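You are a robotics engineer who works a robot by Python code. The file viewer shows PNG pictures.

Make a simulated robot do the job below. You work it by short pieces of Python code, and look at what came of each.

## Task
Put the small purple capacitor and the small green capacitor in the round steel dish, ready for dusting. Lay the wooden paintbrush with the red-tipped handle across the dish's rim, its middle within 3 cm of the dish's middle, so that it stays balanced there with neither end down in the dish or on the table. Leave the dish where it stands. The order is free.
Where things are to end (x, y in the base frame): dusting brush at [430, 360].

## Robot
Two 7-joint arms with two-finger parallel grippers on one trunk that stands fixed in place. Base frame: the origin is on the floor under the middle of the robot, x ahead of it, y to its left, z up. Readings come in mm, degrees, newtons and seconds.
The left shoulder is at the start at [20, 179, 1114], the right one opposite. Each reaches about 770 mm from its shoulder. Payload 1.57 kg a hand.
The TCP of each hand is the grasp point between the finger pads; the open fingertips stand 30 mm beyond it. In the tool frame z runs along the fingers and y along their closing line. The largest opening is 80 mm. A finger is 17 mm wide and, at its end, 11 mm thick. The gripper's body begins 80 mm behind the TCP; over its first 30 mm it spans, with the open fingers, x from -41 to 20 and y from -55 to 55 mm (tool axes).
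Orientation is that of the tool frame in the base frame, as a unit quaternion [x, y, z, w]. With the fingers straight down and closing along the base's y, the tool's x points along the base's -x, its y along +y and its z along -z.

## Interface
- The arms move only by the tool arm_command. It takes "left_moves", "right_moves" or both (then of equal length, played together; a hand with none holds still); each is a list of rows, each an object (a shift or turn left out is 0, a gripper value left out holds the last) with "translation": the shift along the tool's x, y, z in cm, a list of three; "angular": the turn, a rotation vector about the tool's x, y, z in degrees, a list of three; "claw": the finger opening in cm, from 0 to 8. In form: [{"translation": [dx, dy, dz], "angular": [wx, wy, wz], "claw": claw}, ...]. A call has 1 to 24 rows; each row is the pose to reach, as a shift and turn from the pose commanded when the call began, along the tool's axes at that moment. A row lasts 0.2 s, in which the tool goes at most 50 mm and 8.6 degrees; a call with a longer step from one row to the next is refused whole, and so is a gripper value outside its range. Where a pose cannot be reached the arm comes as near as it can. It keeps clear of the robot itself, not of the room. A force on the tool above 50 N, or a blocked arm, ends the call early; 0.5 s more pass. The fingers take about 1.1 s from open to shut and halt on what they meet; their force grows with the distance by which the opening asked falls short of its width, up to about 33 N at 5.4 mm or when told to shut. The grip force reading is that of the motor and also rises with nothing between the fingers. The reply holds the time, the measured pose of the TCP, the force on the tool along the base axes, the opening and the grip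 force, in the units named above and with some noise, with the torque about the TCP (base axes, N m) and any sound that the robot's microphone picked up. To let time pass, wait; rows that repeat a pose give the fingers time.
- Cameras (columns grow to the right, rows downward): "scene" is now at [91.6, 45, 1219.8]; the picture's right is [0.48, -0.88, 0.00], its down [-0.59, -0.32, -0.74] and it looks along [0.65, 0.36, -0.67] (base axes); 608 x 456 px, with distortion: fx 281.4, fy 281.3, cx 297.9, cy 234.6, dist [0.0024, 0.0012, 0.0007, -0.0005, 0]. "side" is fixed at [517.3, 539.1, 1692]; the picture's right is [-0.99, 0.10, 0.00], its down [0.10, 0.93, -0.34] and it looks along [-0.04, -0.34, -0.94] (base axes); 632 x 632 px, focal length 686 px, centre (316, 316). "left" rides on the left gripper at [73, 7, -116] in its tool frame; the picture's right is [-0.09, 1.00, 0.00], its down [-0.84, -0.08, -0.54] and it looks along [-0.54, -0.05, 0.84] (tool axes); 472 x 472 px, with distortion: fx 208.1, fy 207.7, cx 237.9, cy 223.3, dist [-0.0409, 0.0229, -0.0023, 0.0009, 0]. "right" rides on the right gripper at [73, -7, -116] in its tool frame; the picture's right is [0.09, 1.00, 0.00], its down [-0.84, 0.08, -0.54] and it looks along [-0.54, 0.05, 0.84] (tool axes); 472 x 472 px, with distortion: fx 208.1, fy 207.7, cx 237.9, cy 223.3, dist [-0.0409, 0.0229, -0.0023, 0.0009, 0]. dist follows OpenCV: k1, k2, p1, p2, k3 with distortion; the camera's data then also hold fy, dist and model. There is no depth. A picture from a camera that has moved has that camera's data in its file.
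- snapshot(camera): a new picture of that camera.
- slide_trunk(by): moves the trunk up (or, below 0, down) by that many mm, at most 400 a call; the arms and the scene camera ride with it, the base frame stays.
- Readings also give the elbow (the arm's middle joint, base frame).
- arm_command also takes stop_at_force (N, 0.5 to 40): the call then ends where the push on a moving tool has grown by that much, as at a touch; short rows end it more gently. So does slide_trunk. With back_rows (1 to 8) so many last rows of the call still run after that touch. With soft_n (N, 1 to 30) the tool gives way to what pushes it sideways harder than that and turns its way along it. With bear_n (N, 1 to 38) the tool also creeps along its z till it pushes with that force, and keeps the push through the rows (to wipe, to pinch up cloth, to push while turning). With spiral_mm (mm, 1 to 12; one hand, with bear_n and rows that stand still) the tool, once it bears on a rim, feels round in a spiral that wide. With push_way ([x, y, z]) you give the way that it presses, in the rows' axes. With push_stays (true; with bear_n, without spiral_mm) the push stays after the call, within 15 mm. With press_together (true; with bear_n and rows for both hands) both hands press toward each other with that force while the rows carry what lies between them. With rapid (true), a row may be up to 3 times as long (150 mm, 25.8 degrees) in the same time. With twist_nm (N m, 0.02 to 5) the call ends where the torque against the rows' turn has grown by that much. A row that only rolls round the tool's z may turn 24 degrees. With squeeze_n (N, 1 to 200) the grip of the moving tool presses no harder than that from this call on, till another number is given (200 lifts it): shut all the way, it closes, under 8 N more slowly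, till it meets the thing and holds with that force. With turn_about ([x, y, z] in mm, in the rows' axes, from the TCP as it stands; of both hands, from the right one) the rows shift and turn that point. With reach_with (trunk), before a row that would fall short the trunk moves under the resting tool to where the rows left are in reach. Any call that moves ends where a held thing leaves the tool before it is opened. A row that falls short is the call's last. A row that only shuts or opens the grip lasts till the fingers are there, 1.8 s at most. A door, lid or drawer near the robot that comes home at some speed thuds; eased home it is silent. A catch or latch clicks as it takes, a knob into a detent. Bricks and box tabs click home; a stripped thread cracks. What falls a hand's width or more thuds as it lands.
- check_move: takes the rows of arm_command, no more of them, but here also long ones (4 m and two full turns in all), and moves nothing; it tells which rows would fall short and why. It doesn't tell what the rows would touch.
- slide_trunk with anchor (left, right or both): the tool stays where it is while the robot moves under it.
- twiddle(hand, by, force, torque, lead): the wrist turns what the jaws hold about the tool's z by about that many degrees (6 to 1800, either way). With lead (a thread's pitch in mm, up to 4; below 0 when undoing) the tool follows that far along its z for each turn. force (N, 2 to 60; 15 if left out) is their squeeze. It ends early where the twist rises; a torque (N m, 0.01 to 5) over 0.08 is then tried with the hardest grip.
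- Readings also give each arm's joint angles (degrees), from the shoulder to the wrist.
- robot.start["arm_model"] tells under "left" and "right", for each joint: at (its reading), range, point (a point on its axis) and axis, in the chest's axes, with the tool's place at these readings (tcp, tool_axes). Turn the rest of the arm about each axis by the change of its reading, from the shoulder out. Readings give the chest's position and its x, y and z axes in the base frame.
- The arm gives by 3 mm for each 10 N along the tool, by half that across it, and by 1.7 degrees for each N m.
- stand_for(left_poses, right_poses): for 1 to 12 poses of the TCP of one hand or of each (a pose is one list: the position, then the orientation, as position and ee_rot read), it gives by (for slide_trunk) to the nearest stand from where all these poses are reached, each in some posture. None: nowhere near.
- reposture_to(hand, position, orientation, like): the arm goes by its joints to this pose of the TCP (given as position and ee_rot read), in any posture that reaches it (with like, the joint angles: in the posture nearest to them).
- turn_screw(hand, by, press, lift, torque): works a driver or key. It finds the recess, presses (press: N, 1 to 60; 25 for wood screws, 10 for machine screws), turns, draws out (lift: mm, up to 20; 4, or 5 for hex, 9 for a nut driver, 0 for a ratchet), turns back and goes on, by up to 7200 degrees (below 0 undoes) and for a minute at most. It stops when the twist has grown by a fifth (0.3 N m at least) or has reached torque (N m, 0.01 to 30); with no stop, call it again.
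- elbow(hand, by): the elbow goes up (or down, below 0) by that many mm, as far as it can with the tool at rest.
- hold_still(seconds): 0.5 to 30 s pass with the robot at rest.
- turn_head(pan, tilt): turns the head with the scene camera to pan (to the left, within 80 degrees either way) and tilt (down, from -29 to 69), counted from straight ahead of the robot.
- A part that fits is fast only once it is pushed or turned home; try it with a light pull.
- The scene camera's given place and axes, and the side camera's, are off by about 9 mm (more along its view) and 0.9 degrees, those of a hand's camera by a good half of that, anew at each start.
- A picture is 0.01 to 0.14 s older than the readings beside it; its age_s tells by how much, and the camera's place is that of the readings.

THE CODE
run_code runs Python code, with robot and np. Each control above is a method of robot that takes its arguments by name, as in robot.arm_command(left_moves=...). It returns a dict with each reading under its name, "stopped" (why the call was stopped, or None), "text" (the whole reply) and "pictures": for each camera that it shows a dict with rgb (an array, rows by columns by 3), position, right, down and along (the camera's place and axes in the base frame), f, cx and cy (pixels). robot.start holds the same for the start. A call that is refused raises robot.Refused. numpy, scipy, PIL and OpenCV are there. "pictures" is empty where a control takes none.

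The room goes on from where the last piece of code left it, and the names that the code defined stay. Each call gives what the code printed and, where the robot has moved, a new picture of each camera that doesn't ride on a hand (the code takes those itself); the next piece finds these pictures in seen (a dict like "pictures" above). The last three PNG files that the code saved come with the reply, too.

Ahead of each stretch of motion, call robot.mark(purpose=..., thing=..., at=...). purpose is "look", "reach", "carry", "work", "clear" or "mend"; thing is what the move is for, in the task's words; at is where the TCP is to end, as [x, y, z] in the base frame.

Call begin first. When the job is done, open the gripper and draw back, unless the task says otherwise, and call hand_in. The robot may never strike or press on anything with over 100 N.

Request:
begin()

```text
The code runs in /workdir/runs/start0.
time_s: 0.0
left_position: [309.5, 317.5, 1005.3]
left_ee_rot: [-0.002, 1.0, 0.0, -0.001]
left_force: [-0.4, -0.2, -0.6]
left_ft_torque: [-0.01, -0.02, 0.01]
left_grip_width: 79.9
left_grasp_force: 0.1
left_joint angles: [-13.4, 110.3, 22.7, 118.5, 111.2, -87.7, 34.5]
left_elbow: [70.3, 448.2, 1215.3]
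right_position: [399.6, 35.1, 1000.2]
right_ee_rot: [0.001, 1.0, 0.0, 0.0]
right_force: [0.0, 0.7, -0.3]
right_ft_torque: [-0.03, -0.02, -0.01]
right_grip_width: 80.0
right_grasp_force: 0.0
right_joint angles: [98.4, 12.3, -82.0, 86.7, -82.2, 100.1, -104.3]
right_elbow: [308.6, -214.3, 1159.6]
trunk travel left (down, up): [-167.0, 403.0]
chest position: [0.1, 0.6, 1112.3]
chest axes: [[1.0, 0.0, 0.0], [0.0, 1.0, 0.0], [0.0, 0.0, 1.0]]
head pan, tilt: [28.9, 42.0]
at 0 s; pictures: scene, side
```

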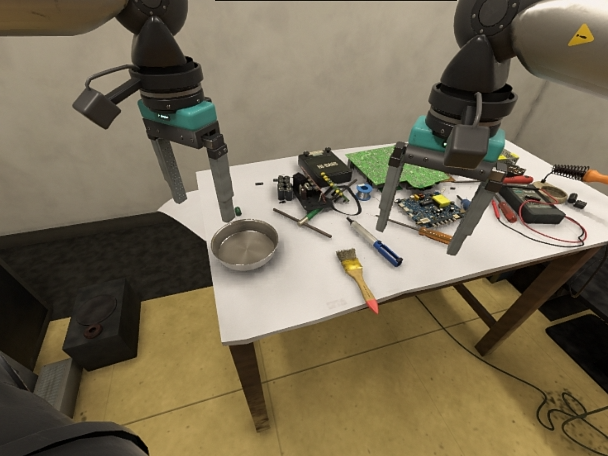

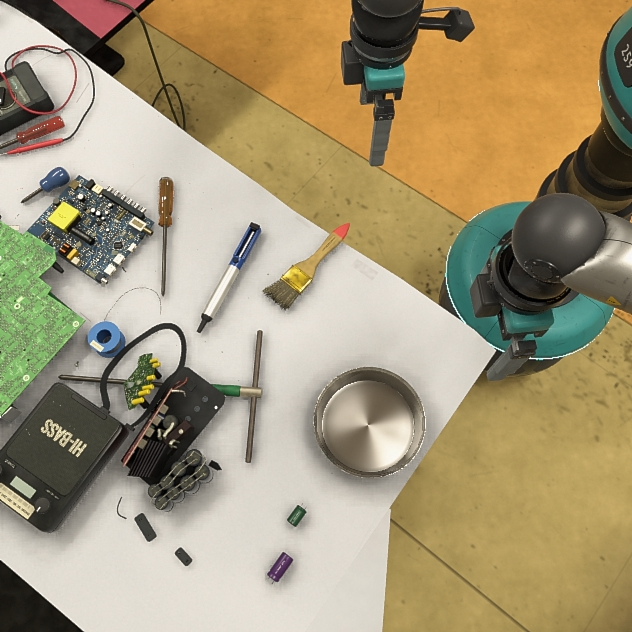

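```python
import numpy as np, cv2
from PIL import Image
s=robot.start
print(s.keys())
for k,v in s['pictures'].items():
    print(k,{a:b for a,b in v.items() if a!='rgb'})
print(s['arm_model'])
P={}
for c in ['scene','side','left','right']:
    r=robot.snapshot(camera=c); P[c]=r['pictures'][c]
    print(c,{a:b for a,b in P[c].items() if a!='rgb'})
def save(p,name,box=None,z=2):
    im=Image.fromarray(p['rgb'])
    if box: im=im.crop(box)
    im=im.resize((int(im.width*z),int(im.height*z)),Image.LANCZOS); im.save(name)
save(P['left'],'l.png');save(P['right'],'r.png');save(P['side'],'s.png',(230,200,480,620),3)
```

```text
dict_keys(['stopped', 'text', 'time_s', 'left_position', 'left_ee_rot', 'left_force', 'left_ft_torque', 'left_grip_width', 'left_grasp_force', 'left_joint angles', 'left_elbow', 'right_position', 'right_ee_rot', 'right_force', 'right_ft_torque', 'right_grip_width', 'right_grasp_force', 'right_joint angles', 'right_elbow', 'trunk travel left (down, up)', 'chest position', 'chest axes', 'head pan, tilt', 'pictures', 'arm_model'])
scene {'position': array([  91.6,   45. , 1219.8]), 'right': array([ 0.4831, -0.8756,  0.    ]), 'down': array([-0.5858, -0.3232, -0.7432]), 'along': array([ 0.6508,  0.359 , -0.669 ]), 'f': 281.4, 'cx': 297.9, 'cy': 234.6, 'fy': 281.3, 'dist': array([ 0.0024,  0.0012,  0.0007, -0.0005,  0.    ]), 'model': 'radial', 'age_s': 0.049}
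right {'position': array([ 325.5,   29.1, 1118. ]), 'right': array([-9.320e-02,  9.956e-01,  2.000e-04]), 'down': array([0.8377, 0.0783, 0.5405]), 'along': array([ 0.5381,  0.0506, -0.8413]), 'f': 208.1, 'cx': 237.9, 'cy': 223.3, 'fy': 207.7, 'dist': array([-0.0409,  0.0229, -0.0023,  0.0009,  0.    ]), 'model': 'radial', 'age_s': 0.052}
left {'position': array([ 234.7,  325. , 1121.6]), 'right': array([ 0.0893,  0.996 , -0.0015]), 'down': array([ 0.8373, -0.0743,  0.5417]), 'along': array([ 0.5394, -0.0496, -0.8406]), 'f': 208.1, 'cx': 237.9, 'cy': 223.3, 'fy': 207.7, 'dist': array([-0.0409,  0.0229, -0.0023,  0.0009,  0.    ]), 'model': 'radial', 'age_s': 0.051}
side {'position': array([ 517.3,  539.1, 1692. ]), 'right': array([-0.9947,  0.1028,  0.    ]), 'down': array([ 0.0965,  0.934 , -0.344 ]), 'along': array([-0.0354, -0.3422, -0.939 ]), 'f': 685.7, 'cx': 316.0, 'cy': 316.0, 'age_s': 0.029}
{'left': {'at': [-13.45, 110.27, 22.73, 118.48, 111.22, -87.73, 34.53], 'range': [[-66.0, 170.0], [-23.0, 147.0], [-147.0, 147.0], [2.0, 144.0], [-164.0, 164.0], [-115.0, 115.0], [-172.0, 172.0]], 'point': [[20.0, 113.2, 0.0], [20.0, 179.2, 0.0], [27.0, 261.2, 29.4], [71.2, 448.6, 102.0], [157.4, 421.5, 108.9], [308.0, 318.3, 101.7], [308.0, 318.3, 46.7]], 'axis': [[0.0, -1.0, 0.0], [0.9726, 0.0, -0.2325], [-0.0805, -0.9381, -0.3369], [0.1746, 0.3195, -0.9314], [-0.8241, 0.565, 0.0393], [-0.5655, -0.8248, -0.0003], [-0.0004, -0.0001, 1.0]], 'slides': [False, False, False, False, False, False, False], 'tcp': [308.1, 318.3, -108.3], 'tool_axes': [[-1.0, -0.0017, -0.0004], [-0.0017, 1.0, 0.0001], [0.0004, 0.0001, -1.0]]}, 'right': {'at': [98.41, 12.29, -82.04, 86.71, -82.23, 100.12, -104.33], 'range': [[-66.0, 170.0], [-23.0, 147.0], [-147.0, 147.0], [2.0, 144.0], [-164.0, 164.0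], [-115.0, 115.0], [-172.0, 172.0]], 'point': [[20.0, -113.2, 0.0], [20.0, -179.2, 0.0], [104.4, -197.8, 12.5], [306.8, -213.8, 46.4], [354.7, -139.4, 65.3], [399.3, 35.0, 97.4], [399.3, 35.0, 42.4]], 'axis': [[0.0, -1.0, 0.0], [0.1463, 0.0, -0.9892], [0.9665, -0.2129, 0.143], [-0.1741, -0.1353, 0.9754], [0.2435, 0.9538, 0.1758], [-0.9689, 0.2473, 0.0], [0.0, 0.0, -1.0]], 'slides': [False, False, False, False, False, False, False], 'tcp': [399.3, 35.0, -112.6], 'tool_axes': [[-1.0, -0.0001, 0.0], [-0.0001, 1.0, 0.0], [0.0, 0.0, -1.0]]}}
scene {'position': array([  91.6,   45. , 1219.8]), 'right': array([ 0.4831, -0.8756,  0.    ]), 'down': array([-0.5858, -0.3232, -0.7432]), 'along': array([ 0.6508,  0.359 , -0.669 ]), 'f': 281.4, 'cx': 297.9, 'cy': 234.6, 'fy': 281.3, 'dist': array([ 0.0024,  0.0012,  0.0007, -0.0005,  0.    ]), 'model': 'radial', 'age_s': 0.049}
side {'position': array([ 517.3,  539.1, 1692. ]), 'right': array([-0.9947,  0.1028,  0.    ]), 'down': array([ 0.0965,  0.934 , -0.344 ]), 'along': array([-0.0354, -0.3422, -0.939 ]), 'f': 685.7, 'cx': 316.0, 'cy': 316.0, 'age_s': 0.029}
left {'position': array([ 234.7,  325. , 1121.6]), 'right': array([ 0.0893,  0.996 , -0.0015]), 'down': array([ 0.8373, -0.0743,  0.5417]), 'along': array([ 0.5394, -0.0496, -0.8406]), 'f': 208.1, 'cx': 237.9, 'cy': 223.3, 'fy': 207.7, 'dist': array([-0.0409,  0.0229, -0.0023,  0.0009,  0.    ]), 'model': 'radial', 'age_s': 0.051}
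right {'position': array([ 325.5,   29.1, 1118. ]), 'right': array([-9.320e-02,  9.956e-01,  2.000e-04]), 'down': array([0.8377, 0.0783, 0.5405]), 'along': array([ 0.5381,  0.0506, -0.8413]), 'f': 208.1, 'cx': 237.9, 'cy': 223.3, 'fy': 207.7, 'dist': array([-0.0409,  0.0229, -0.0023,  0.0009,  0.    ]), 'model': 'radial', 'age_s': 0.052}
at 0 s; pictures: l.png, r.png, s.png
```

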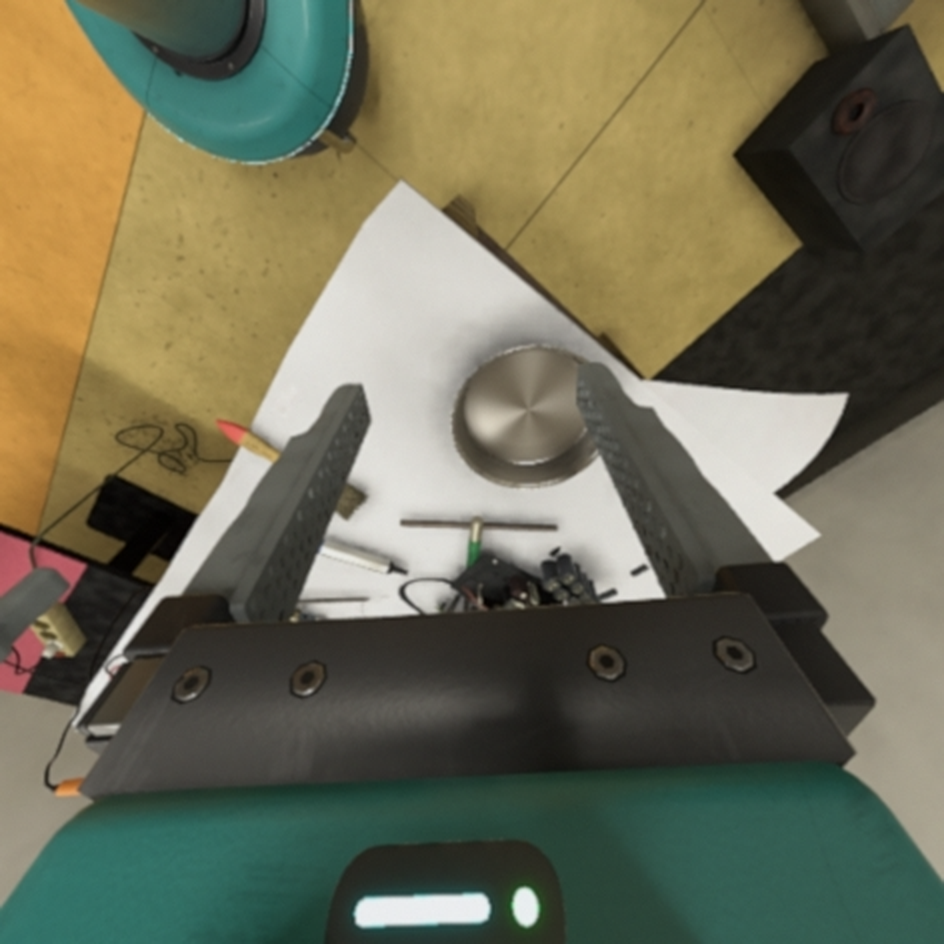

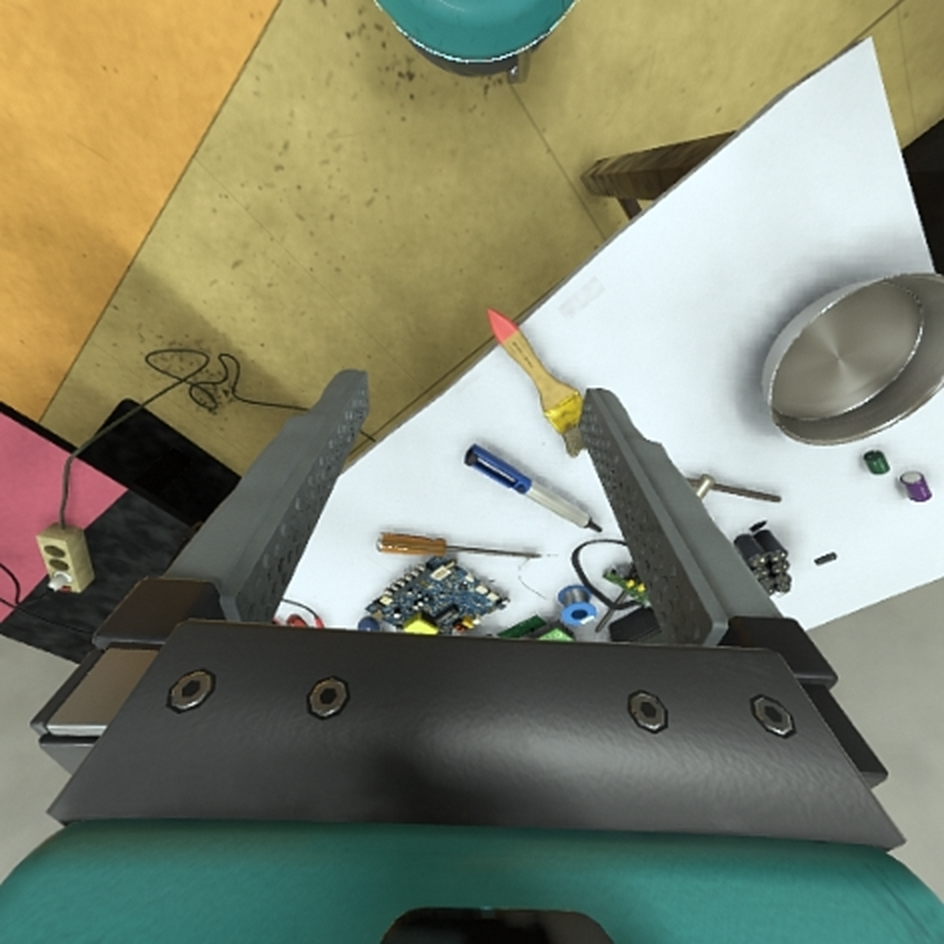

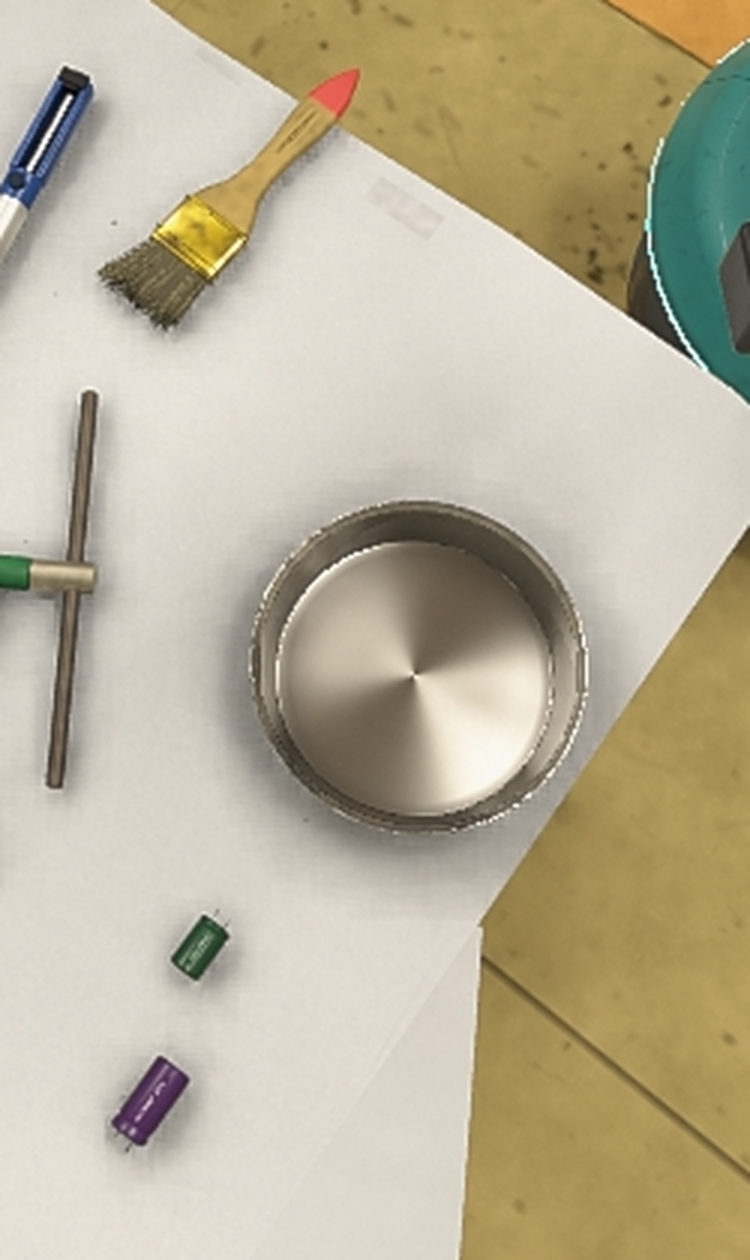

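```python
def ray(p,u,v):
    if 'dist' in p:
        K=np.array([[p['f'],0,p['cx']],[0,p['fy'],p['cy']],[0,0,1.]])
        x,y=cv2.undistortPoints(np.array([[[u,v]]],float),K,np.array(p['dist'],float))[0,0]
    else: x,y=(u-p['cx'])/p['f'],(v-p['cy'])/p['f']
    d=x*p['right']+y*p['down']+p['along']; return np.array(p['position'],float),d/np.linalg.norm(d)
def proj(p,X):
    X=np.atleast_2d(X)-p['position']
    c=np.stack([X@p['right'],X@p['down'],X@p['along']],1)
    K=np.array([[p['f'],0,p['cx']],[0,p.get('fy',p['f']),p['cy']],[0,0,1.]])
    return cv2.projectPoints(c,np.zeros(3),np.zeros(3),K,np.array(p.get('dist',np.zeros(5)),float))[0][:,0]
def onz(p,u,v,z):
    o,d=ray(p,u,v); return o+d*(z-o[2])/d[2]
def tri(obs):
    A=np.zeros((3,3));b=np.zeros(3);R=[ray(*o) for o in obs]
    for o,d in R:
        M=np.eye(3)-np.outer(d,d);A+=M;b+=M@o
    X=np.linalg.solve(A,b)
    return X,[round(float(np.linalg.norm(np.cross(X-o,d))),1) for o,d in R]
def grid(p,name,box,z,step=10):
    im=np.array(Image.fromarray(p['rgb']).crop(box).resize(((box[2]-box[0])*z,(box[3]-box[1])*z),Image.BICUBIC)).copy()
    for u in range((box[0]//step+1)*step,box[2],step):
        x=int((u-box[0]+.5)*z); cv2.line(im,(x,0),(x,8),(255,0,0),1); cv2.putText(im,str(u),(x-12,20),0,.35,(255,0,0),1)
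    for v in range((box[1]//step+1)*step,box[3],step):
        y=int((v-box[1]+.5)*z); cv2.line(im,(0,y),(8,y),(255,0,0),1); cv2.putText(im,str(v),(10,y+4),0,.35,(255,0,0),1)
    Image.fromarray(im).save(name)
grid(P['scene'],'a.png',(195,190,395,350),5)
grid(P['right'],'b.png',(230,120,472,270),4)
grid(P['left'],'c.png',(90,150,330,300),4)
```

```text
at 0 s; pictures: a.png, b.png, c.png
```

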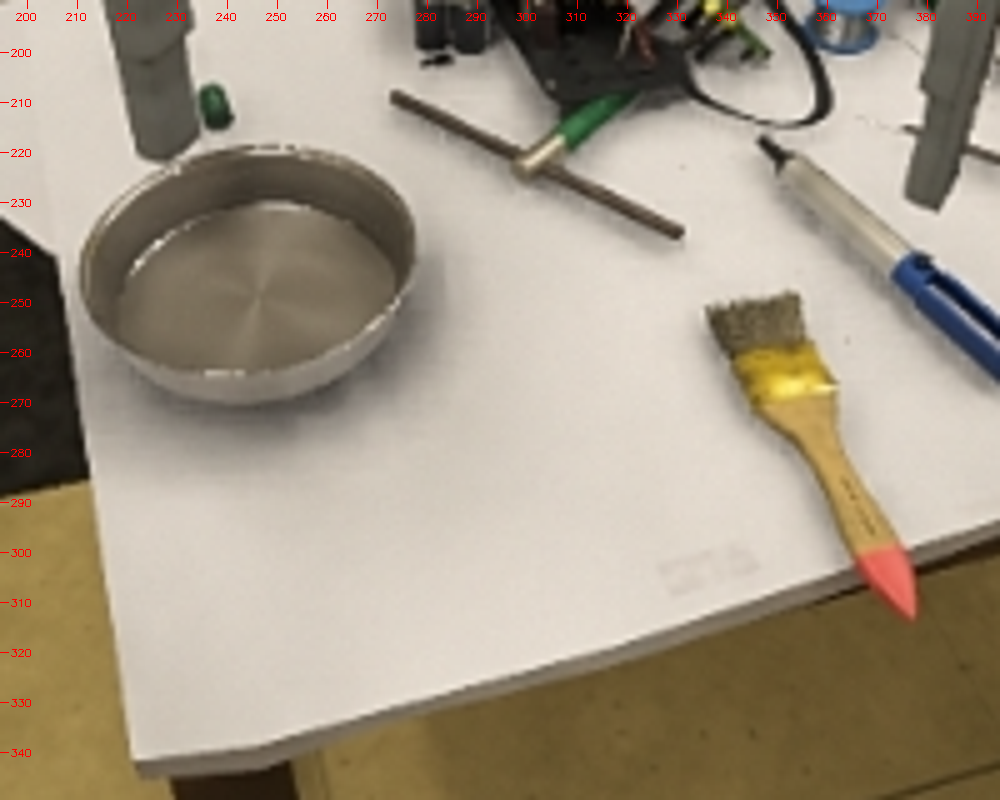

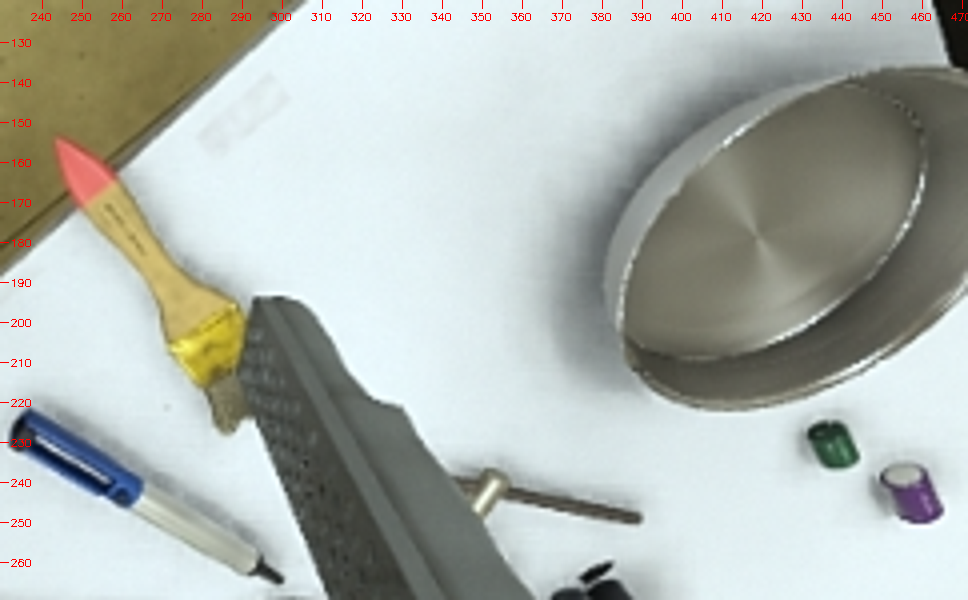

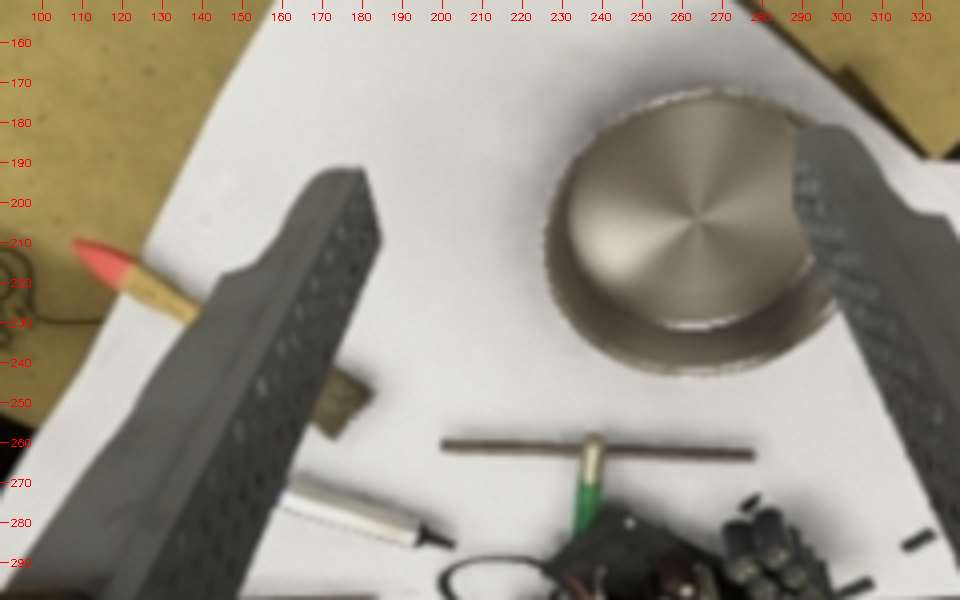

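```python
S=lambda x,y:(230+x/3-.5,200+y/3-.5)
C=lambda x,y:(195+x/5-.5,190+y/5-.5)
Rr=lambda x,y:(230+x/4-.5,120+y/4-.5)
L=lambda x,y:(90+x/4-.5,150+y/4-.5)
H=lambda x,y:(x/2-.5,y/2-.5)
pts={
'dishc':dict(side=S(415,677),scene=C(258,299),right=Rr(759,240),left=L(698,221)),
'tip':dict(side=S(358,69),scene=C(914,619),right=Rr(57,138),left=L(73,242)),
'T1':dict(side=S(90,392),scene=C(683,234),left=L(442,444)),
'T2':dict(side=S(54,787),scene=C(391,95),right=Rr(642,518),left=L(755,456)),
'pen':dict(side=(198.5,332),scene=C(760,138),right=Rr(283,582),left=L(455,546)),
'green':dict(side=S(200,947),scene=C(215,107),right=Rr(833,444)),
'purple':dict(side=S(151,1100),right=Rr(912,493)),
'corner':dict(side=(495,349),scene=C(135,762),right=H(871,37),left=H(401,180)),
'mark':dict(side=S(406,208),scene=C(711,570),right=Rr(243,114)),
'dot':dict(side=S(114,222),scene=C(848,340),right=Rr(167,407)),
}
for k,o in pts.items():
    X,e=tri([(P[c],*uv) for c,uv in o.items()]);print(k,X.round(1),e)
from scipy.optimize import least_squares
from scipy.spatial.transform import Rotation as Rot
def adj(p,x):
    q=dict(p);R=Rot.from_rotvec(np.radians(x[3:])).as_matrix()
    q['position']=p['position']+x[:3]
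    for a in['right','down','along']: q[a]=R@p[a]
    return q
cams=['side','scene','left','right'];names=list(pts)
X0=np.array([tri([(P[c],*uv) for c,uv in pts[k].items()])[0] for k in names])
def res(x):
    r=[];Q={c:adj(P[c],x[6*i:6*i+6]) for i,c in enumerate(cams)}
    X=x[24:].reshape(-1,3)
    for k,Xk in zip(names,X):
        for c,uv in pts[k].items(): r+=list((proj(Q[c],Xk)[0]-uv)/.6)
    for i,c in enumerate(cams):
        f=1 if i<2 else .55
        r+=list(x[6*i:6*i+3]/(6*f))+list(x[6*i+3:6*i+6]/(.55*f))
    return np.array(r)
sol=least_squares(res,np.r_[np.zeros(24),X0.ravel()])
print(sol.cost,sol.x[:24].reshape(4,6).round(2))
Q={c:adj(P[c],sol.x[6*i:6*i+6]) for i,c in enumerate(cams)}
W=dict(zip(names,sol.x[24:].reshape(-1,3)))
for k in W: print(k,W[k].round(1))
grid(P['side'],'a.png',(250,490,330,600),9)
grid(P['side'],'b.png',(250,210,370,320),8)
```

```text
dishc [427.4 363.  768.2] [3.6, 3.1, 0.7, 6.1]
tip [414.4  51.4 762.7] [4.2, 5.2, 4.1, 5.4]
T1 [562.4 212.2 766.1] [3.4, 3.9, 6.5]
T2 [591.9 395.6 762.2] [3.8, 4.7, 2.0, 7.8]
pen [649.4 205.4 766.9] [3.9, 5.0, 1.8, 7.8]
green [535.4 473.2 764.9] [1.0, 2.8, 3.5]
purple [561.2 533.8 763.6] [1.9, 1.9]
corner [231.2 271.2 758.3] [4.0, 4.8, 3.9, 4.0]
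mark [401.6 129.  754.9] [1.3, 4.0, 4.7]
dot [547.3 122.6 754.5] [0.5, 3.3, 3.4]
9.33783023048985 [[-2.32 -0.69 -1.73 -0.3   0.03  0.09]
 [-5.22 -4.07  4.56 -0.41  0.14 -0.12]
 [ 1.28  0.44  1.48  0.18 -0.15  0.26]
 [ 1.    1.01 -2.34 -0.03  0.09 -0.29]]
dishc [427.  360.6 768.2]
tip [414.8  48.  761. ]
T1 [562.7 209.1 765.2]
T2 [591.6 392.8 762.2]
pen [649.4 203.  766.4]
green [533.6 467.7 764.1]
purple [559.8 527.8 765.2]
corner [230.7 268.9 756.3]
mark [399.6 124.6 755.8]
dot [544.8 117.8 755.6]
at 0 s; pictures: a.png, b.png
```

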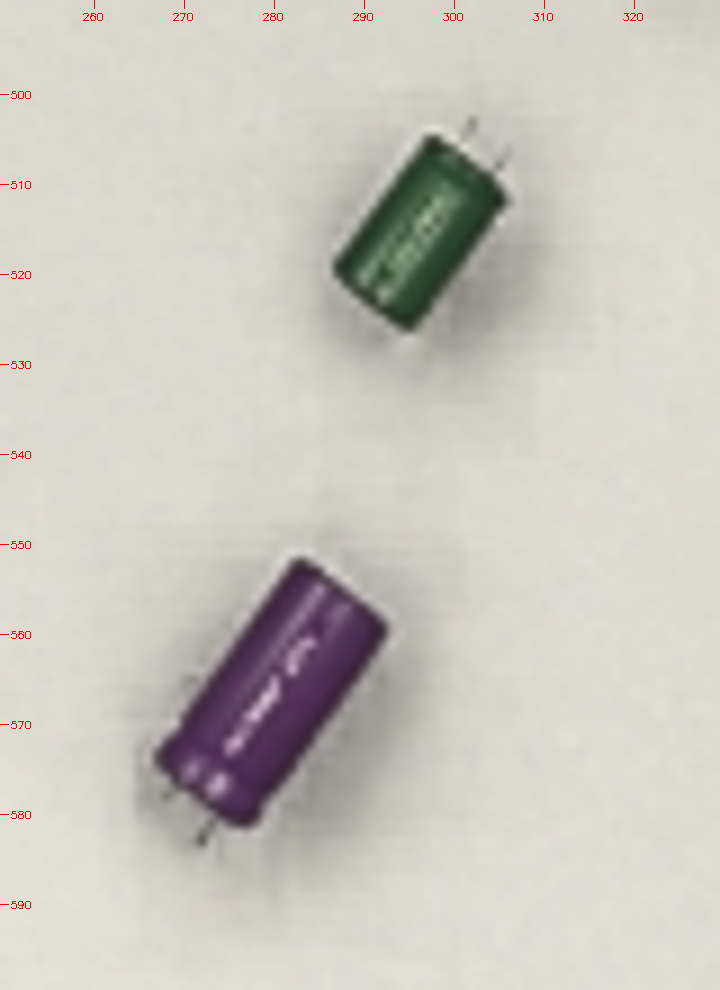

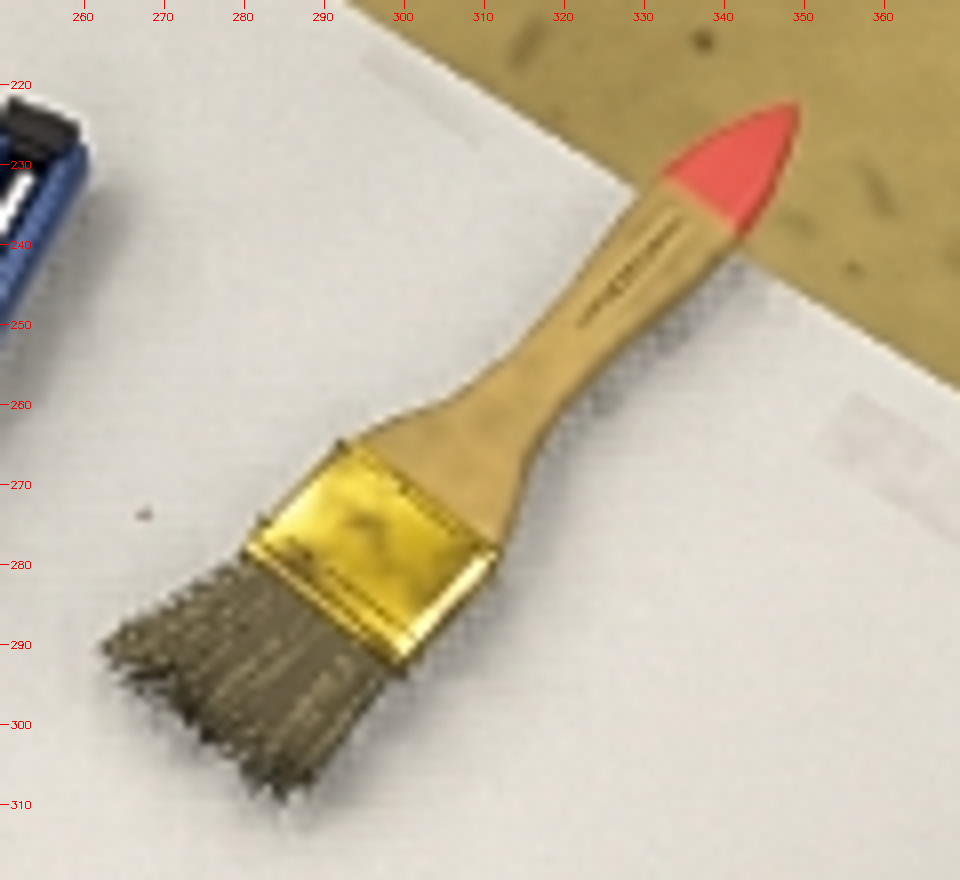

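```python
rim=dict(side=[S(418,500),S(250,665),S(588,665),S(420,833),S(300,546),S(540,550),S(298,783),S(540,783)],
scene=[C(79,272),C(416,235),C(270,144),C(225,377),C(350,166),C(130,186),C(350,341),C(120,346)],
right=[Rr(730,410),Rr(622,335),Rr(915,67),Rr(880,360),Rr(740,132),Rr(655,220),Rr(660,393)],
left=[L(544,255),L(710,89),L(695,378),L(600,130),L(590,338),L(800,341)])
def rr(x):
    r=[]
    for c,l in rim.items():
        for uv in l: r.append(np.linalg.norm(onz(Q[c],*uv,x[2])[:2]-x[:2])-x[3])
    return r
so=least_squares(rr,[427,360,800,75]);print(so.x,np.round(so.fun,1))
B=lambda x,y:(250+x/8-.5,210+y/8-.5)
for n,xy in dict(tip=(797,103),redL=(662,177),redR=(745,236),neckL=(510,356),neckR=(560,412),f1=(343,441),f2=(502,551),f3=(402,668),f4=(243,548),b1=(102,648),b2=(285,798),bm=(195,725)).items():
    print(n,onz(Q['side'],*B(*xy),763).round(1))
A=lambda x,y:(250+x/9-.5,490+y/9-.5)
for n,l in dict(g=[(432,133),(510,198),(411,334),(331,270)],p=[(300,557),(391,627),(248,832),(153,760)]).items():
    c=np.array([onz(Q['side'],*A(*xy),764) for xy in l]);ax=(c[2]+c[3]-c[0]-c[1])/2
    print(n,c.mean(0).round(1),np.linalg.norm(ax),np.degrees(np.arctan2(ax[1],ax[0])),np.linalg.norm(c[0]-c[1]))
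grid(P['side'],'a.png',(305,355,435,490),7)
```

```text
[426.17522387 360.29562041 796.99401273  73.53159438] [ 0.5  0.9  0.2 -0.1  0.6  1.4  1.5 -1.  -0.8  0.7  2.1 -0.2 -2.2  1.9
 -0.7 -1.4 -0.1  0.2 -0.2 -1.2  0.3 -0.   0.1 -0.8  1.   0.6  0.7 -1.9
 -1.9]
tip [414.5  48.9 763. ]
redL [441.7  61.9 763. ]
redR [427.6  75.9 763. ]
neckL [474.1  96.2 763. ]
neckR [466.  108.6 763. ]
f1 [506.6 110.4 763. ]
f2 [479.5 135.5 763. ]
f3 [500.  156.8 763. ]
f4 [526.9 130.1 763. ]
b1 [554.2 147.3 763. ]
b2 [523.4 180.  763. ]
bm [538.5 164.2 763. ]
g [533.6 468.  764. ] 23.749103147098594 47.28483548657954 14.577160709303824
p [560.  528.1 764. ] 33.577490698310186 47.74494943828789 16.051221967450875
at 0 s; pictures: a.png
```

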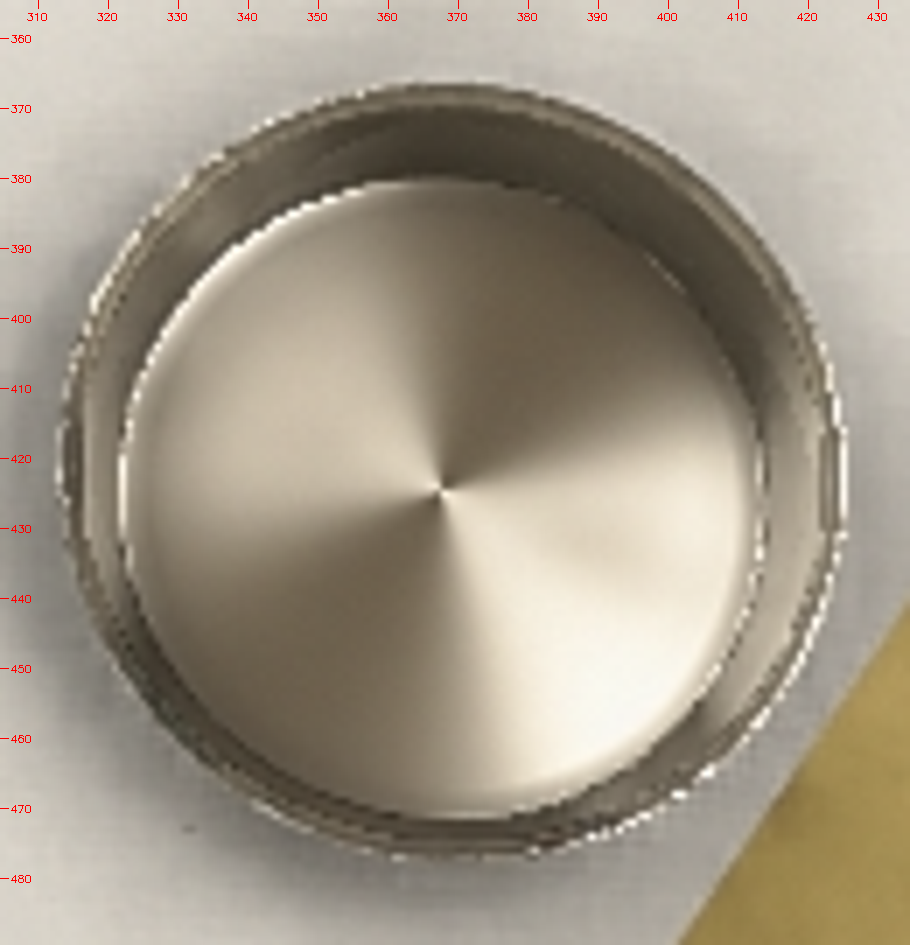

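```python
D=lambda x,y:(305+x/7-.5,355+y/7-.5)
rim0=rim
rim=dict(side=[D(120,490),D(762,490),D(440,178),D(460,820),D(230,258),D(690,296),D(680,715),D(215,722)],
scene=[C(270,203),C(135,268),C(180,222),C(370,235)],
right=[Rr(925,160),Rr(720,359),Rr(830,312),Rr(890,97)],
left=[L(690,328),L(568,215),L(600,290),L(790,282)])
so=least_squares(rr,[427,360,770,60]);print(so.x,np.round(so.fun,1))
R0=Rot.from_quat([0,1,0,0])
def ori(yaw,lean): return Rot.from_euler('z',yaw,degrees=True)*Rot.from_euler('y',-lean,degrees=True)*R0
last=robot.start
def pose(h,r=None):
    r=r or last
    return np.array(r[h+'_position'],float),Rot.from_quat(r[h+'_ee_rot'])
def row(p0,r0,p,r,claw=None):
    d={'translation':list(map(float,r0.inv().apply(p-p0)/10)),'angular':list(map(float,(r0.inv()*r).as_rotvec(degrees=True)))}
    if claw is not None:d['claw']=float(claw)/10
    return d
def tcp_for(pt,R,beyond=25): return np.array(pt,float)-R.apply([0,0,beyond])
p0,r0=pose('left')
for n,pt,yaw,lean in [('g',[533.6,468,763],47,18),('g',[533.6,468,763],47,23),('p',[560,528,764],47.5,28),('p',[560,528,764],47.5,33),('p',[560,528,764],47.5,38),('d',[440,345,776],47,20),('d',[412,375,776],47,33),('b',[500,130,762],43,0),('bd',[450,383,803],43,0)]:
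    R=ori(yaw,lean);p=tcp_for(pt,R)
    r=robot.check_move(left_moves=[row(p0,r0,p+[0,0,60],R),row(p0,r0,p,R)])
    print(n,lean,r['text'])
im=cv2.resize(P['left']['rgb'],None,fx=4,fy=4,interpolation=cv2.INTER_CUBIC)
for sy in(-1,1):
  for x in(-8.5,8.5):
    for y in (40,51):
      for z in (30,0):
        u=proj(Q['left'],p0+r0.apply([x,sy*y,z]))[0];cv2.circle(im,tuple(((u+.5)*4).astype(int).tolist()),3,(255,0,0),-1)
Image.fromarray(im[600:1200,500:1450]).save('a.png')
```

```text
[426.67395149 360.27038011 769.99217448  61.96469331] [ 0.2 -0.1  0.1  0.9 -0.8  0.7 -0.2  0.8  0.9 -1.1  3.3  1.  -1.2 -0.3
 -0.8  0.3  0.   0.5 -1.2 -3. ]
g 18 left hand would fall short: row 1, 2 (row 1: joint 1, 2 at its end (1 is at the shoulder); short by 8.0 mm and 1.0 degrees; another posture of the arm reaches the last pose; with reach_with the robot looks for a place from which the rows are in reach)
g 23 left hand would fall short: row 2 (row 2: joint 1, 2 at its end (1 is at the shoulder); short by 54.0 mm and 0.0 degrees; another posture of the arm reaches the last pose; with reach_with the robot looks for a place from which the rows are in reach)
p 28 left hand would fall short: row 1, 2 (row 1: joint 1 at its end (1 is at the shoulder); short by 30.0 mm and 5.0 degrees; another posture of the arm reaches the last pose; with reach_with the robot looks for a place from which the rows are in reach)
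p 33 left hand would fall short: row 1, 2 (row 1: joint 1, 2 at its end (1 is at the shoulder); short by 20.0 mm and 3.0 degrees; another posture of the arm reaches the last pose; with reach_with the robot looks for a place from which the rows are in reach)
p 38 left hand would fall short: row 1, 2 (row 1: joint 1 at its end (1 is at the shoulder); short by 15.0 mm and 3.0 degrees; another posture of the arm reaches the last pose; with reach_with the robot looks for a place from which the rows are in reach)
d 20 every row is in reach
d 33 every row is in reach
b 0 left hand would fall short: row 1, 2 (row 1: joint 1, 2 at its end (1 is at the shoulder); short by 64.0 mm and 8.0 degrees; another posture of the arm reaches the last pose; with reach_with the robot looks for a place from which the rows are in reach)
bd 0 every row is in reach
at 0 s; pictures: scene, side, a.png
```

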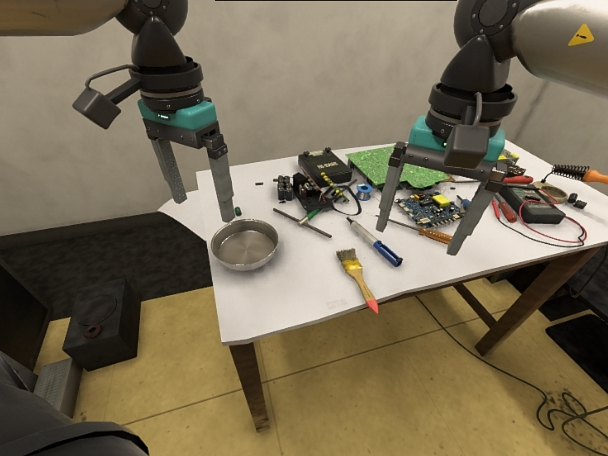

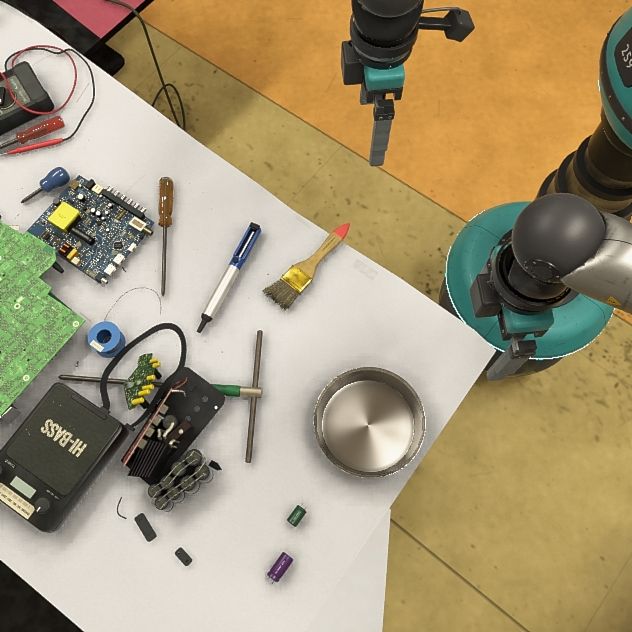

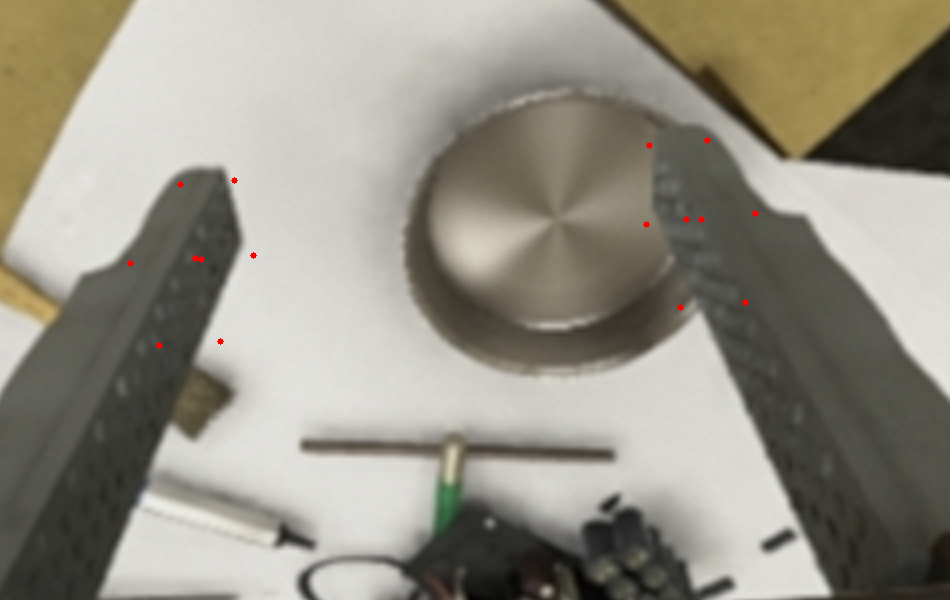

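```python
AM=robot.start['arm_model']['left'];chest=np.array(robot.start['chest position'])
def fk(q,m=AM):
    R=np.eye(3);t=np.zeros(3);pp=[]
    for i in range(7):
        a=np.array(m['axis'][i]);a/=np.linalg.norm(a);p=np.array(m['point'][i]);pp.append(R@p+t+chest)
        Ri=Rot.from_rotvec(a*np.radians(q[i]-m['at'][i])).as_matrix()
        t=t+R@(p-Ri@p);R=R@Ri
    return R@np.array(m['tcp'])+t+chest,Rot.from_matrix(R@np.array(m['tool_axes']).T),pp
lo,hi=np.array(AM['range']).T
def ik(p,R,q0,ez=None):
    def f(q):
        a,b,pp=fk(q);r=np.r_[a-p,(b.inv()*R).as_rotvec(degrees=True)*4,(q-q0)*.01]
        if ez: r=np.r_[r,(pp[3][2]-ez)*.05]
        return r
    s=least_squares(f,np.clip(q0,lo+1,hi-1),bounds=(lo,hi));return s.x,np.linalg.norm(s.fun[:6]),fk(s.x)[2][3]
q=np.array([60,50,-70,70,110,-70,30.])
for n,pt,yaw,lean in [('gpre',[533.6,468,823],47,20),('g',[533.6,468,763],47,20),('d',[440,345,776],47,20),('p',[560,528,764],47.5,30),('p',[560,528,764],47.5,33),('d',[412,375,776],47,33),('b',[500,130,762],43,0),('bd',[450,383,803],43,0)]:
    R=ori(yaw,lean);p=tcp_for(pt,R)
    q,e,el=ik(p,R,q,1080);print(n,q.round(),round(e,1),el.round())
    print('   ',robot.stand_for(left_poses=[list(map(float,np.r_[p,R.as_quat()]))])['text'])
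```

```text
gpre [ 80.  54. -87.  58.  71. -70.  55.] 0.0 [ 211.  399. 1080.]
    by: 0.0
g [  83.   50. -110.   52.   85.  -56.   56.] 0.0 [ 227.  384. 1079.]
    by: -100.0
d [  80.   64. -100.  102.   60.  -73.   93.] 0.0 [ 171.  428. 1080.]
    by: 0.0
p [  85.   43. -129.   37.   98.  -40.   51.] 0.0 [ 246.  363. 1075.]
    by: -100.0
p [  86.   45. -129.   44.   88.  -38.   60.] 0.0 [ 239.  371. 1080.]
    by: -100.0
d [  79.   71. -106.  115.   40.  -74.  106.] 0.0 [ 139.  445. 1081.]
    by: 0.0
b [  85.   26. -105.   68.   92.  -72.   86.] 0.0 [ 292.  282. 1079.]
    by: -100.0
bd [ 79.  60. -88.  74.  87. -81.  57.] 0.0 [ 186.  419. 1081.]
    by: -100.0
at 0 s; pictures: scene, side
```

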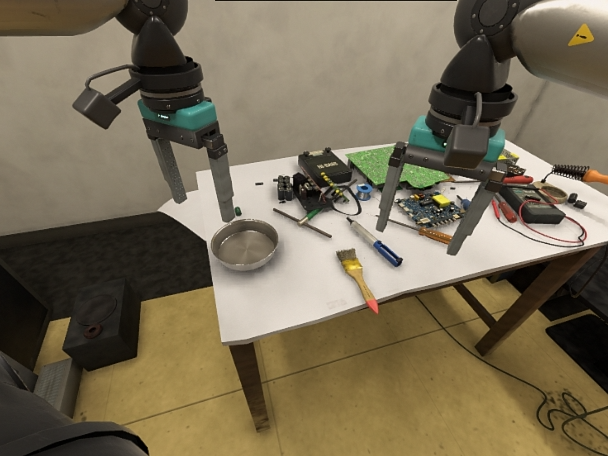

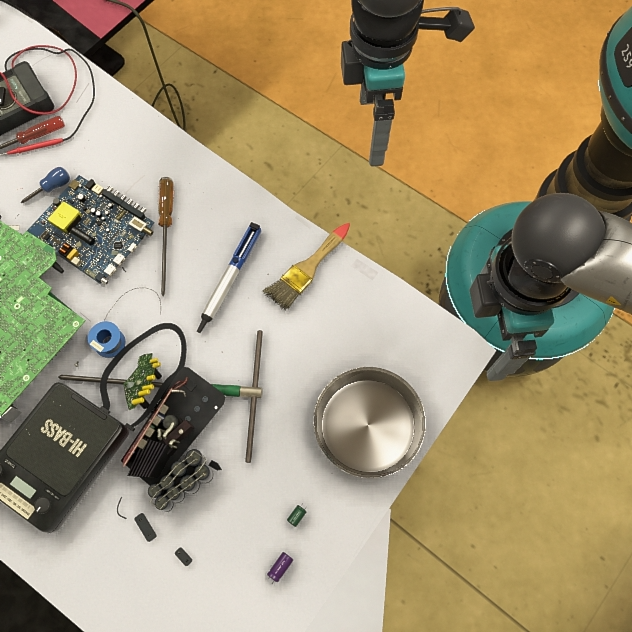

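```python
Rg=ori(47.3,20);pg=tcp_for([533.6,468,763],Rg)
pre=pg-Rg.apply([0,0,85])
q1,e,el=ik(pre,Rg,np.array([70,55,-80,70,75,-70,55.]),1060);print(pre,q1.round(),el)
q0=np.array(AM['at'])
for s_ in np.linspace(0,1,9):
    a,b,pp=fk(q0+(q1-q0)*s_);print(a.round(),b.apply([0,0,1]).round(2),pp[3].round())
```

```text
[508.08613058 440.35088453 866.36618829] [ 69.  58. -67.  71.  61. -82.  59.] [ 190.21610651  412.17142093 1060.62381516]
[ 308.  319. 1004.] [ 0.  0. -1.] [  71.  449. 1214.]
[326. 369. 995.] [ 0.09 -0.02 -1.  ] [  52.  461. 1185.]
[340. 411. 974.] [ 0.15 -0.04 -0.99] [  44.  469. 1152.]
[355. 440. 944.] [ 0.19 -0.04 -0.98] [  47.  471. 1118.]
[374. 455. 912.] [ 0.2  -0.04 -0.98] [  63.  468. 1088.]
[400. 458. 882.] [ 0.2  -0.02 -0.98] [  87.  461. 1066.]
[431. 453. 861.] [ 0.2   0.04 -0.98] [ 119.  448. 1052.]
[468. 446. 854.] [ 0.21  0.13 -0.97] [ 155.  432. 1050.]
[508. 440. 866.] [ 0.23  0.25 -0.94] [ 190.  412. 1061.]
at 0 s; pictures: none, as the robot has not moved
```

```python
pre=pg-Rg.apply([0,0,85])+[0,0,20]
q1,e,el=ik(pre,Rg,np.array([70,55,-80,70,75,-70,55.]),1075)
fl=lambda a:list(map(float,a))
robot.mark(purpose='reach',thing='small green capacitor',at=fl(pg))
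last=robot.reposture_to(hand='left',position=fl(pre),orientation=fl(Rg.as_quat()),like=fl(q1))
print(last['text'])
def snap(c='left'):
    return robot.snapshot(camera=c)['pictures'][c]
L1=snap();save(L1,'a.png');st1=last
p0,r0=pose('left')
for n,pt,yaw,lean in [('g',[533.6,468,763],47,20),('p',[560,528,764],47.5,30),('p',[560,528,764],47.5,34),('b',[500,130,762],43,0),('bd',[450,383,803],43,0)]:
    R=ori(yaw,lean);p=tcp_for(pt,R)
    r=robot.check_move(left_moves=[row(p0,r0,p+[0,0,60],R),row(p0,r0,p,R)])
    print(n,lean,r['text'])
```

```text
time_s: 3.5
left_position: [507.2, 440.4, 886.0]
left_ee_rot: [-0.396, 0.902, 0.071, 0.16]
left_force: [-0.1, -0.1, -0.1]
left_ft_torque: [0.01, -0.02, 0.03]
left_grip_width: 79.9
left_grasp_force: 0.0
left_joint angles: [72.2, 58.2, -67.6, 71.7, 61.7, -83.4, 59.1]
left_elbow: [190.2, 412.6, 1070.6]
right_position: [399.6, 35.1, 1000.1]
right_ee_rot: [0.001, 1.0, 0.0, 0.0]
right_force: [0.3, -0.3, -0.7]
right_ft_torque: [-0.01, 0.01, 0.01]
right_grip_width: 80.0
right_grasp_force: 0.0
right_joint angles: [98.3, 12.3, -82.1, 86.8, -82.3, 100.0, -104.3]
right_elbow: [306.6, -214.2, 1159.5]
trunk travel left (down, up): [-167.0, 403.0]
chest position: [-1.5, 0.3, 1113.8]
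chest axes: [[1.0, 0.0, 0.0], [0.0, 1.0, 0.0], [0.0, 0.0, 1.0]]
head pan, tilt: [28.9, 42.0]
g 20 every row is in reach
p 30 every row is in reach
p 34 every row is in reach
b 0 every row is in reach
bd 0 every row is in reach
at 3 s; pictures: scene, side, a.png
```

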